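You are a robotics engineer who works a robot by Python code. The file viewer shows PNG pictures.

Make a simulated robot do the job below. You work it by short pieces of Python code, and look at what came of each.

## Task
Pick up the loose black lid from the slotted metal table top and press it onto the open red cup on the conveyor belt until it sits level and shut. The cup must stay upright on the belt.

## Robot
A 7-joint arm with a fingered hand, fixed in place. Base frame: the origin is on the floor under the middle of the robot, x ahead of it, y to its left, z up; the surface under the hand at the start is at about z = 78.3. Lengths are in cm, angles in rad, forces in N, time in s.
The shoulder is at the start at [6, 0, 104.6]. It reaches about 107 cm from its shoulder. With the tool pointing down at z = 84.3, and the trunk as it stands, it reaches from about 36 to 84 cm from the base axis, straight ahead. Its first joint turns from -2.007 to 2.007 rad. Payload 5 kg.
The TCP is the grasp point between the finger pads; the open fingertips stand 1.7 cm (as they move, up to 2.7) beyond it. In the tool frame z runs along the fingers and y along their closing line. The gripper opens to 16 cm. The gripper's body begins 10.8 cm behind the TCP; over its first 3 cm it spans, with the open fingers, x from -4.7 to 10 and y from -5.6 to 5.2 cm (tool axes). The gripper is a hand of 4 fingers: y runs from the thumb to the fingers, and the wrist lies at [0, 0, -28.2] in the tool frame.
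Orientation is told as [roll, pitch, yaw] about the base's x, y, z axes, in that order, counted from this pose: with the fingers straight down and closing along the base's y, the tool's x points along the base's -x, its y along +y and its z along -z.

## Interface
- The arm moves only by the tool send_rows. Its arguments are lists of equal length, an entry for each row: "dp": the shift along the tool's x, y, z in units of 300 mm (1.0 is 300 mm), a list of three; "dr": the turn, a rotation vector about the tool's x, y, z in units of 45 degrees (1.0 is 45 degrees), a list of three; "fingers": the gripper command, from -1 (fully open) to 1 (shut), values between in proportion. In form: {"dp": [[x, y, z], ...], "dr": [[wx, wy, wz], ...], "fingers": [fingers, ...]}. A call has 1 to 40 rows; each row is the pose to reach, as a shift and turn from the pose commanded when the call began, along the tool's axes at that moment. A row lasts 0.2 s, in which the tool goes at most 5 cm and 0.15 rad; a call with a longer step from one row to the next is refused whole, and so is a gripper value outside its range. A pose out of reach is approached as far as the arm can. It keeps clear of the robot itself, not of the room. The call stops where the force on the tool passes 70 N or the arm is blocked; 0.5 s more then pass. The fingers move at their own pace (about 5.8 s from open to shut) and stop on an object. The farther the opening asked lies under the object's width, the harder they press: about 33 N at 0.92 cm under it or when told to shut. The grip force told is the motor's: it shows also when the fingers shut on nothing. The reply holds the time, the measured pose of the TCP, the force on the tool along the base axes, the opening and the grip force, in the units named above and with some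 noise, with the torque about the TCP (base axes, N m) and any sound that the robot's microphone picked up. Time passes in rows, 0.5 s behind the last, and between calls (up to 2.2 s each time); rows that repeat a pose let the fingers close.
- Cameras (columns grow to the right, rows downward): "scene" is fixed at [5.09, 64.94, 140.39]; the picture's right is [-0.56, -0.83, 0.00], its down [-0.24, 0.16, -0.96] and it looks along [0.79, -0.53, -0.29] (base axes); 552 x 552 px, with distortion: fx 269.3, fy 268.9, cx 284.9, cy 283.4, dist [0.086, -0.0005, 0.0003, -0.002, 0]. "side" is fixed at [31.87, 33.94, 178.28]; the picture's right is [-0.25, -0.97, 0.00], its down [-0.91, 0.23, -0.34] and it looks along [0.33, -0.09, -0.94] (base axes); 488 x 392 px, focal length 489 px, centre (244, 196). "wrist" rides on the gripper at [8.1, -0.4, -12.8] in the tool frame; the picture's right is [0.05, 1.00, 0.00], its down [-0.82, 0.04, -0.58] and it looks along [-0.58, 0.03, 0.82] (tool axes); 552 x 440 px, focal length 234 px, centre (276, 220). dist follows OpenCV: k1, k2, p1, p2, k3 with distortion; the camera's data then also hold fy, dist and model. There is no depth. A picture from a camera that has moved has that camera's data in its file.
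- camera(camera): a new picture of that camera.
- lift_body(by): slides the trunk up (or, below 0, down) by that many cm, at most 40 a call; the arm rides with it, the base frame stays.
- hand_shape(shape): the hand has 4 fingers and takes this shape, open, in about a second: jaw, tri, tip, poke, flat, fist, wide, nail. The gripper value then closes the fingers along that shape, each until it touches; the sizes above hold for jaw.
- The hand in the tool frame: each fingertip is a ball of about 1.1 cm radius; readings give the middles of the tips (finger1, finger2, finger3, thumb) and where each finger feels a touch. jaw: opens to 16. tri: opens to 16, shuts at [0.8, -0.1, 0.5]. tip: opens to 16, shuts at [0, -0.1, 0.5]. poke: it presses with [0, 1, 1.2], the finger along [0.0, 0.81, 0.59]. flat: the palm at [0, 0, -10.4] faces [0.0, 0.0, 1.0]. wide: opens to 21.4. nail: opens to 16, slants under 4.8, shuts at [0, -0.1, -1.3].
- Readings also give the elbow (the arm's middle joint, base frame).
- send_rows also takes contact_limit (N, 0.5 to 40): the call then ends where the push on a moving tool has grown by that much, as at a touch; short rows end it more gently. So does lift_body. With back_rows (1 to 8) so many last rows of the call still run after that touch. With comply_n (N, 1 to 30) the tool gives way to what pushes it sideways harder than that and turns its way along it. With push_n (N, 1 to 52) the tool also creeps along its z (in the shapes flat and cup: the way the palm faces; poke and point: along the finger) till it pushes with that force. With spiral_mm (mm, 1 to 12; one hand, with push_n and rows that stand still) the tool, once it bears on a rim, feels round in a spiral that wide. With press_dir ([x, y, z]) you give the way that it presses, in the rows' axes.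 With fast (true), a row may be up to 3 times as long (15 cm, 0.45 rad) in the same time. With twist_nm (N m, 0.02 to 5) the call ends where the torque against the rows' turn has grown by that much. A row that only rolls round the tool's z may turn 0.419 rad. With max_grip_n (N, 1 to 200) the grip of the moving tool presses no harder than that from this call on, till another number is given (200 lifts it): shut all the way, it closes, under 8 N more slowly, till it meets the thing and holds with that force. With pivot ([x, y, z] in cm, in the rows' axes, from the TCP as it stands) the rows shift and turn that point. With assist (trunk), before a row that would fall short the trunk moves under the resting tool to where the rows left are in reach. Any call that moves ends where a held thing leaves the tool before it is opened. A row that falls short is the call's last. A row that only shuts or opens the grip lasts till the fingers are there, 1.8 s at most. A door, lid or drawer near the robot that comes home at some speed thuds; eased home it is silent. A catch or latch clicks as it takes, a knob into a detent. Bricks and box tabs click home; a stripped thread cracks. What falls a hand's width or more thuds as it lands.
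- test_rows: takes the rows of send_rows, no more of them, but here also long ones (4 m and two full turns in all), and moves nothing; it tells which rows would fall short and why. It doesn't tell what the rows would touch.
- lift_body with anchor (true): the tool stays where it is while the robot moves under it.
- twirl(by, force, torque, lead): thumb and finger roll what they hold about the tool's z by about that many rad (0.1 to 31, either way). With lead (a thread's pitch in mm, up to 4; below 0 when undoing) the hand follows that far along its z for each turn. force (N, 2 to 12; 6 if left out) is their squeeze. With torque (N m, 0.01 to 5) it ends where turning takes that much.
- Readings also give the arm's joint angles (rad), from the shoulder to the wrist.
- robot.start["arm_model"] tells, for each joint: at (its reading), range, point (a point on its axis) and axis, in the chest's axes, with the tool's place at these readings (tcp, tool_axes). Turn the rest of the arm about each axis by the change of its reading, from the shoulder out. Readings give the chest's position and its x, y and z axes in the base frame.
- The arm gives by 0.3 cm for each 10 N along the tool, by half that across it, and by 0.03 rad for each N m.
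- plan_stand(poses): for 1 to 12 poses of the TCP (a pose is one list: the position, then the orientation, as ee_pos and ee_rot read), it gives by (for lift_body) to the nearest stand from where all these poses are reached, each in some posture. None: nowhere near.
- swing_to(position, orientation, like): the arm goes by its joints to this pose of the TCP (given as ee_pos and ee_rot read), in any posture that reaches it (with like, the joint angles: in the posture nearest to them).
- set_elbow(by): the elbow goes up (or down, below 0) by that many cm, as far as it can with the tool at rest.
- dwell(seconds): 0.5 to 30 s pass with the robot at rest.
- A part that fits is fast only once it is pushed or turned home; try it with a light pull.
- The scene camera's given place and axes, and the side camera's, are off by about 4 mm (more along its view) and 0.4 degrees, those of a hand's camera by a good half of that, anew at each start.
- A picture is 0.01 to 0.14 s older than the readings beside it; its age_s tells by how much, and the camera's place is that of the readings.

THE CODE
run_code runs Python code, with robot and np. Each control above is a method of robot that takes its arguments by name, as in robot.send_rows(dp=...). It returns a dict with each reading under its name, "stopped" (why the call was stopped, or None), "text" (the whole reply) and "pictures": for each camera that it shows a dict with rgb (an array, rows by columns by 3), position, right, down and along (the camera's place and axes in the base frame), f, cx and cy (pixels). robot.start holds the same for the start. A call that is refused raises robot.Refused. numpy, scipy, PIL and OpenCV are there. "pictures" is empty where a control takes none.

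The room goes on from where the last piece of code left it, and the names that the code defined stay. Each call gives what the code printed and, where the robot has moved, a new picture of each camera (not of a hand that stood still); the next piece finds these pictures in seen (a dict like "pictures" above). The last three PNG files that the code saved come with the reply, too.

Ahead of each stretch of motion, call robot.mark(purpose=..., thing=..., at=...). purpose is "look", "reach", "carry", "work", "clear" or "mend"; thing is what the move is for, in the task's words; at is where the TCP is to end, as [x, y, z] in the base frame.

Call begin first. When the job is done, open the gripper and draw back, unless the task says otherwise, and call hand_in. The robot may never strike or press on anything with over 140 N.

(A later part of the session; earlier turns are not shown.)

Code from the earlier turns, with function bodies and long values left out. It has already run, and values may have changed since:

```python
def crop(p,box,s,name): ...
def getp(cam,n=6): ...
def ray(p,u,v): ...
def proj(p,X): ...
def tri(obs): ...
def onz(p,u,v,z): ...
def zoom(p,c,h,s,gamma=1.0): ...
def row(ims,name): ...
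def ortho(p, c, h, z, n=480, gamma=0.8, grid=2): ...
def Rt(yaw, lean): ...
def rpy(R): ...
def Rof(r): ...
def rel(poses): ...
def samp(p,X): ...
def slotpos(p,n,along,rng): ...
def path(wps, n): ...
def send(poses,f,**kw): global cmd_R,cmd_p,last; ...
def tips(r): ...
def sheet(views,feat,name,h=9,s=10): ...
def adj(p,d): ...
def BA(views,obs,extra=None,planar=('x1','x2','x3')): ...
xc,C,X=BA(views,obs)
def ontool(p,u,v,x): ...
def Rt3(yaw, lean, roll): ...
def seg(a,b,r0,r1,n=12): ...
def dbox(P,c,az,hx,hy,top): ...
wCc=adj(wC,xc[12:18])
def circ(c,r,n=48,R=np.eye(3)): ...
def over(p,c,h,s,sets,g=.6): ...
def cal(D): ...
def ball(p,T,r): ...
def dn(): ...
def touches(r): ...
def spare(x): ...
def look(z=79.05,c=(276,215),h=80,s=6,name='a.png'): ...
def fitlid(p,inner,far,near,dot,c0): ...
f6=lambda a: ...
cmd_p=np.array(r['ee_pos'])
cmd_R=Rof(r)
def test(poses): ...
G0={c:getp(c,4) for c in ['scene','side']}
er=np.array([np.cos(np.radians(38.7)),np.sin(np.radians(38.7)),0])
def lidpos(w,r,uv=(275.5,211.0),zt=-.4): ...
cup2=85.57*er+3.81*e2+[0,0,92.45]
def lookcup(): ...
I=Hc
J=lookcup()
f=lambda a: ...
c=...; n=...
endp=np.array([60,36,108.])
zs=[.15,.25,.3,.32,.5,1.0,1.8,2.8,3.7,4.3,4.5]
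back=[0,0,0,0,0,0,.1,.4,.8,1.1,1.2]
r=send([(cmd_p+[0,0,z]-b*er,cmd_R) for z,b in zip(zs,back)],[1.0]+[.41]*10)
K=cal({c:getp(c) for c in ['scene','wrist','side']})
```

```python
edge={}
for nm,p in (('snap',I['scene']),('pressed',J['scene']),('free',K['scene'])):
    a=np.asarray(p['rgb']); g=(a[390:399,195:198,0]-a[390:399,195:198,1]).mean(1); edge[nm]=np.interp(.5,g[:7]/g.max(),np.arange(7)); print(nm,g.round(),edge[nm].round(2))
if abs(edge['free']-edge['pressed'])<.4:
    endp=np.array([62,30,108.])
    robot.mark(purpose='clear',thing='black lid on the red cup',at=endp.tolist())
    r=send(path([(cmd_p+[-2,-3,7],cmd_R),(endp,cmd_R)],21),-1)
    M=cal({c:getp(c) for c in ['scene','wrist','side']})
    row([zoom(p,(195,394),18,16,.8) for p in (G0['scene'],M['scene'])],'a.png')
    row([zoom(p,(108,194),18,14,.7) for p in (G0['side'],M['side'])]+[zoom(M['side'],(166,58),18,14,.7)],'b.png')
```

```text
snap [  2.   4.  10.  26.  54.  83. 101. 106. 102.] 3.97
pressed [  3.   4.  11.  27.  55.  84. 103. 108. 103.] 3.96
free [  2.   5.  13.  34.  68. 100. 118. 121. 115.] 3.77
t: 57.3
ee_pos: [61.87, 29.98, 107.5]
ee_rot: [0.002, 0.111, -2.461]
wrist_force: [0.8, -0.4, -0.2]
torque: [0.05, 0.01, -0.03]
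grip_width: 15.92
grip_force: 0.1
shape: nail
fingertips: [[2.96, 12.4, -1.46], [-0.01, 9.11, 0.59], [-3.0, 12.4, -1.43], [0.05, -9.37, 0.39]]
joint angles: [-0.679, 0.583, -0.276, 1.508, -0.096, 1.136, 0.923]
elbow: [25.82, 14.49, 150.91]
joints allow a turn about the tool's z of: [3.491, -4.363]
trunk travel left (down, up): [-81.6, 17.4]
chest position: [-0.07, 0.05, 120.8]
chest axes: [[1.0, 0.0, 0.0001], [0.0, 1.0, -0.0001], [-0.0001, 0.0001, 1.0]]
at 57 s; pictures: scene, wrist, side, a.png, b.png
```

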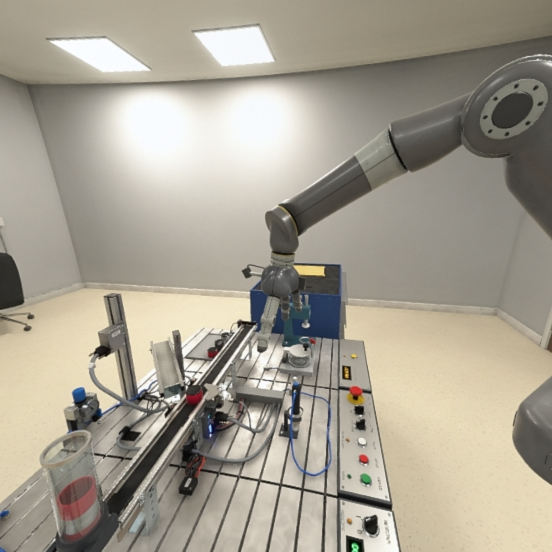

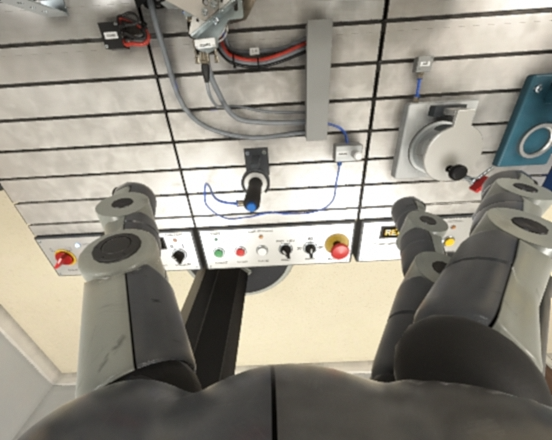

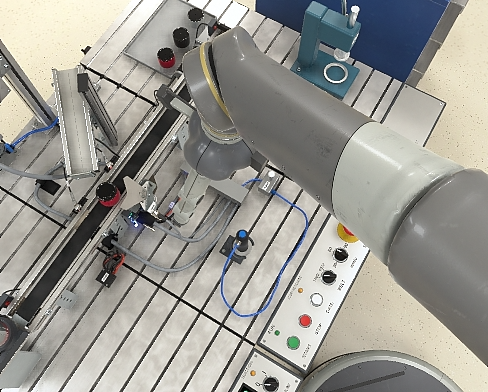

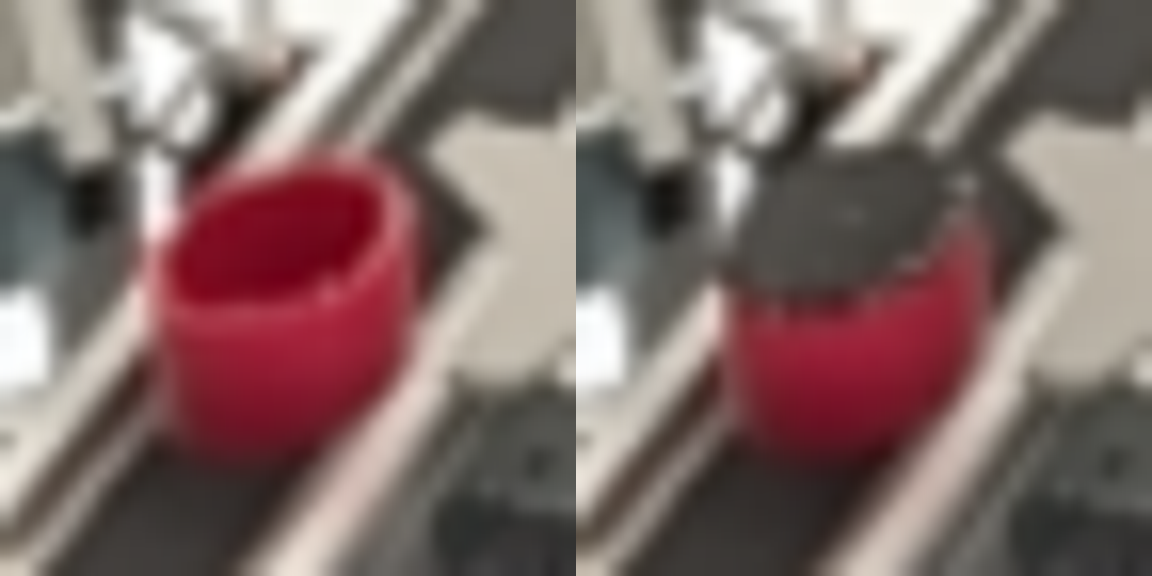

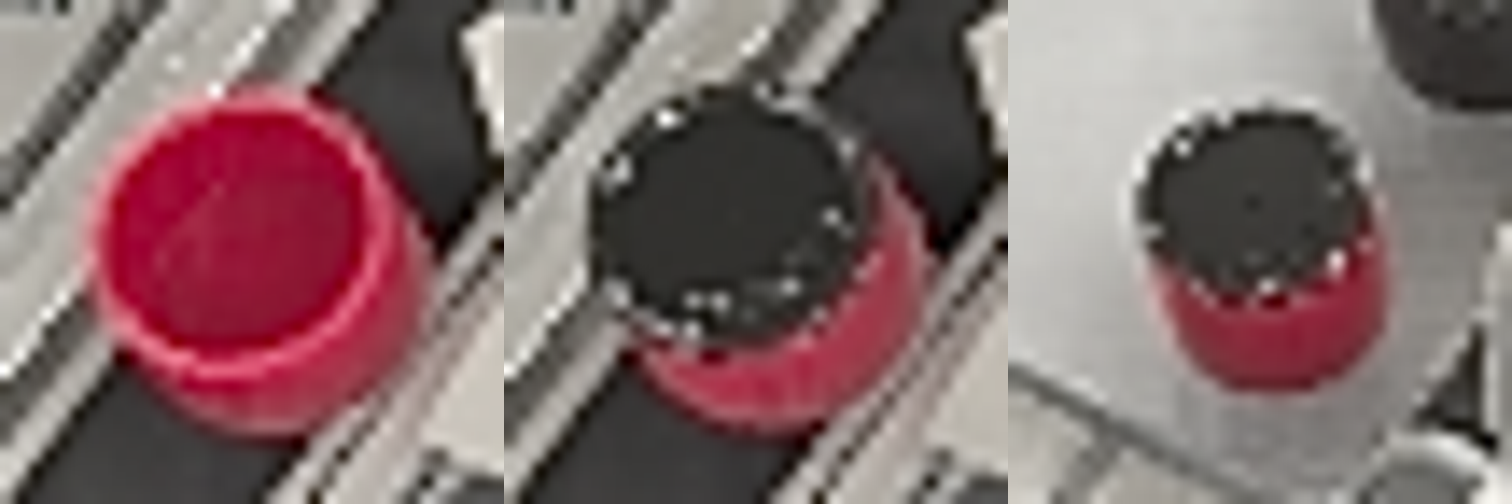

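```python
top,_e=tri([(M['side'],106.4,191.5),(M['scene'],194.15,389.4)]); rim,_=tri([(C['side'],107.17,192.75),(C['scene'],194.67,190.75)])
print('lid top',top,'open rim',rim)
ttop,e=tri([(M['side'],165.6,54.5),(M['scene'],198+(886-640)/16,328+345/16)]); print('tray top',ttop,e)
for nm,t in (('belt',top),('tray',ttop)):
    d=(M['side']['position']-t)*[1,1,0]; d/=np.linalg.norm(d); e=np.array([-d[1],d[0],0])
    zs=np.arange(.6,-4.2,-.02); g=0
    for a in np.radians([-40,-30,-20,-10] if nm=='belt' else [-20,-10,0,10,20]):
        s=samp(M['side'],t+2*(np.cos(a)*d+np.sin(a)*e)+zs[:,None]*[0,0,1]); g=g+s[:,0]-s[:,1]
    k=np.where(g>g.max()/2)[0]; print(nm,'red begins',zs[k[0]].round(2),'ends',zs[k[-1]].round(2))
```

```text
lid top [69.29 50.55 92.73] open rim [ 50.35  46.27 140.16]
tray top [105.15  33.86  81.14] [0.23, 0.23]
belt red begins 0.06 ends -2.52
tray red begins 0.32 ends -2.12
at 57 s; pictures: none, as the robot has not moved
```

```python
print('open rim',tri([(C['side'],107.17,192.75),(C['scene'],194.67,390.75)]),'lid top',top,_e)
Sd=adj(getp('side',16),xc[:6])
def stretch(p,c,h,s,lo,hi):
    q=dict(p); q['rgb']=np.clip((np.asarray(p['rgb'])-lo)/(hi-lo),0,1)*255; return zoom(q,c,h,s)
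row([stretch(Sd,(108,194),16,18,10,70),stretch(Sd,(166,58),16,18,10,70)],'a.png')
for nm,t in (('belt',onz(Sd,106.4,191.5,92.73)),('tray',onz(Sd,165.6,54.5,81.3))):
    d=(Sd['position']-t)*[1,1,0]; d/=np.linalg.norm(d); e=np.array([-d[1],d[0],0])
    zs=np.arange(.6,-4.2,-.02); g=0
    for a in np.radians([-20,-10,0,10,20]):
        s=samp(Sd,t+1.97*(np.cos(a)*d+np.sin(a)*e)+zs[:,None]*[0,0,1]); g=g+s[:,0]-s[:,1]
    k=np.where(g>g.max()/2)[0]; print(nm,'red begins',zs[k[0]].round(2),'ends',zs[k[-1]].round(2))
a=np.asarray(G0['scene']['rgb']);b=np.asarray(M['scene']['rgb'])
print(a[383:399,193:196,0].mean(1).round());print(b[383:399,193:196,0].mean(1).round())
```

```text
open rim (array([69.15, 50.5 , 92.39]), [0.02, 0.02]) lid top [69.29 50.55 92.73] [0.0, 0.0]
belt red begins -0.0 ends -2.54
tray red begins 0.02 ends -2.42
[178. 204. 204. 168. 118. 103. 104.  99.  95.  92.  94. 118. 156. 152.
 144. 135.]
[186. 195.  84.  52.  56.  57.  62.  54.  51.  53.  58.  75. 104. 131.
 138. 132.]
at 57 s; pictures: a.png
```

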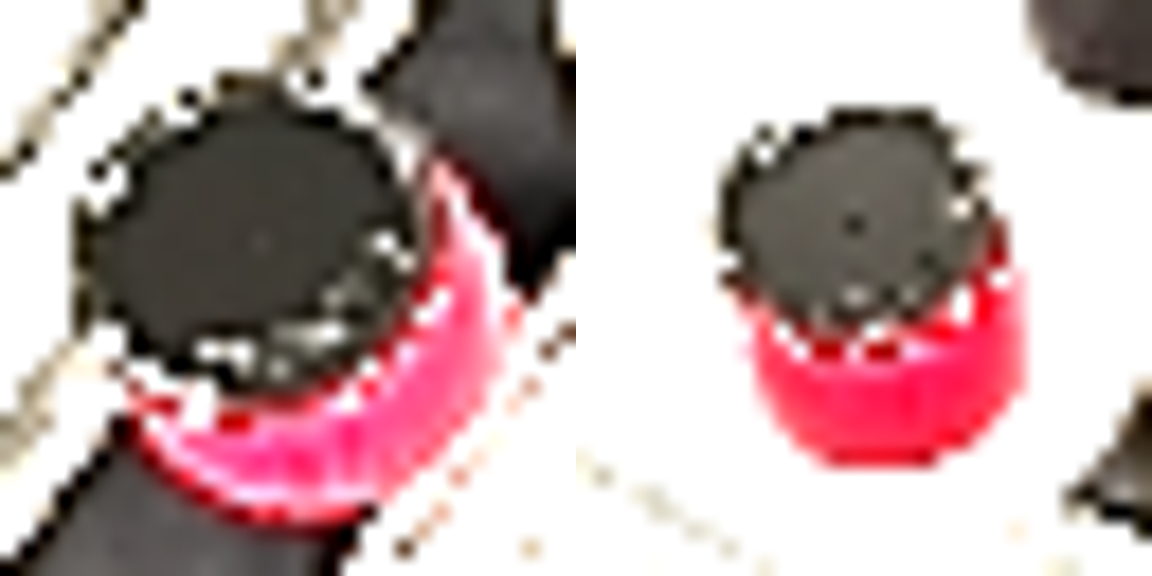

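Request:
hand_in()

```text
Handed in.
```

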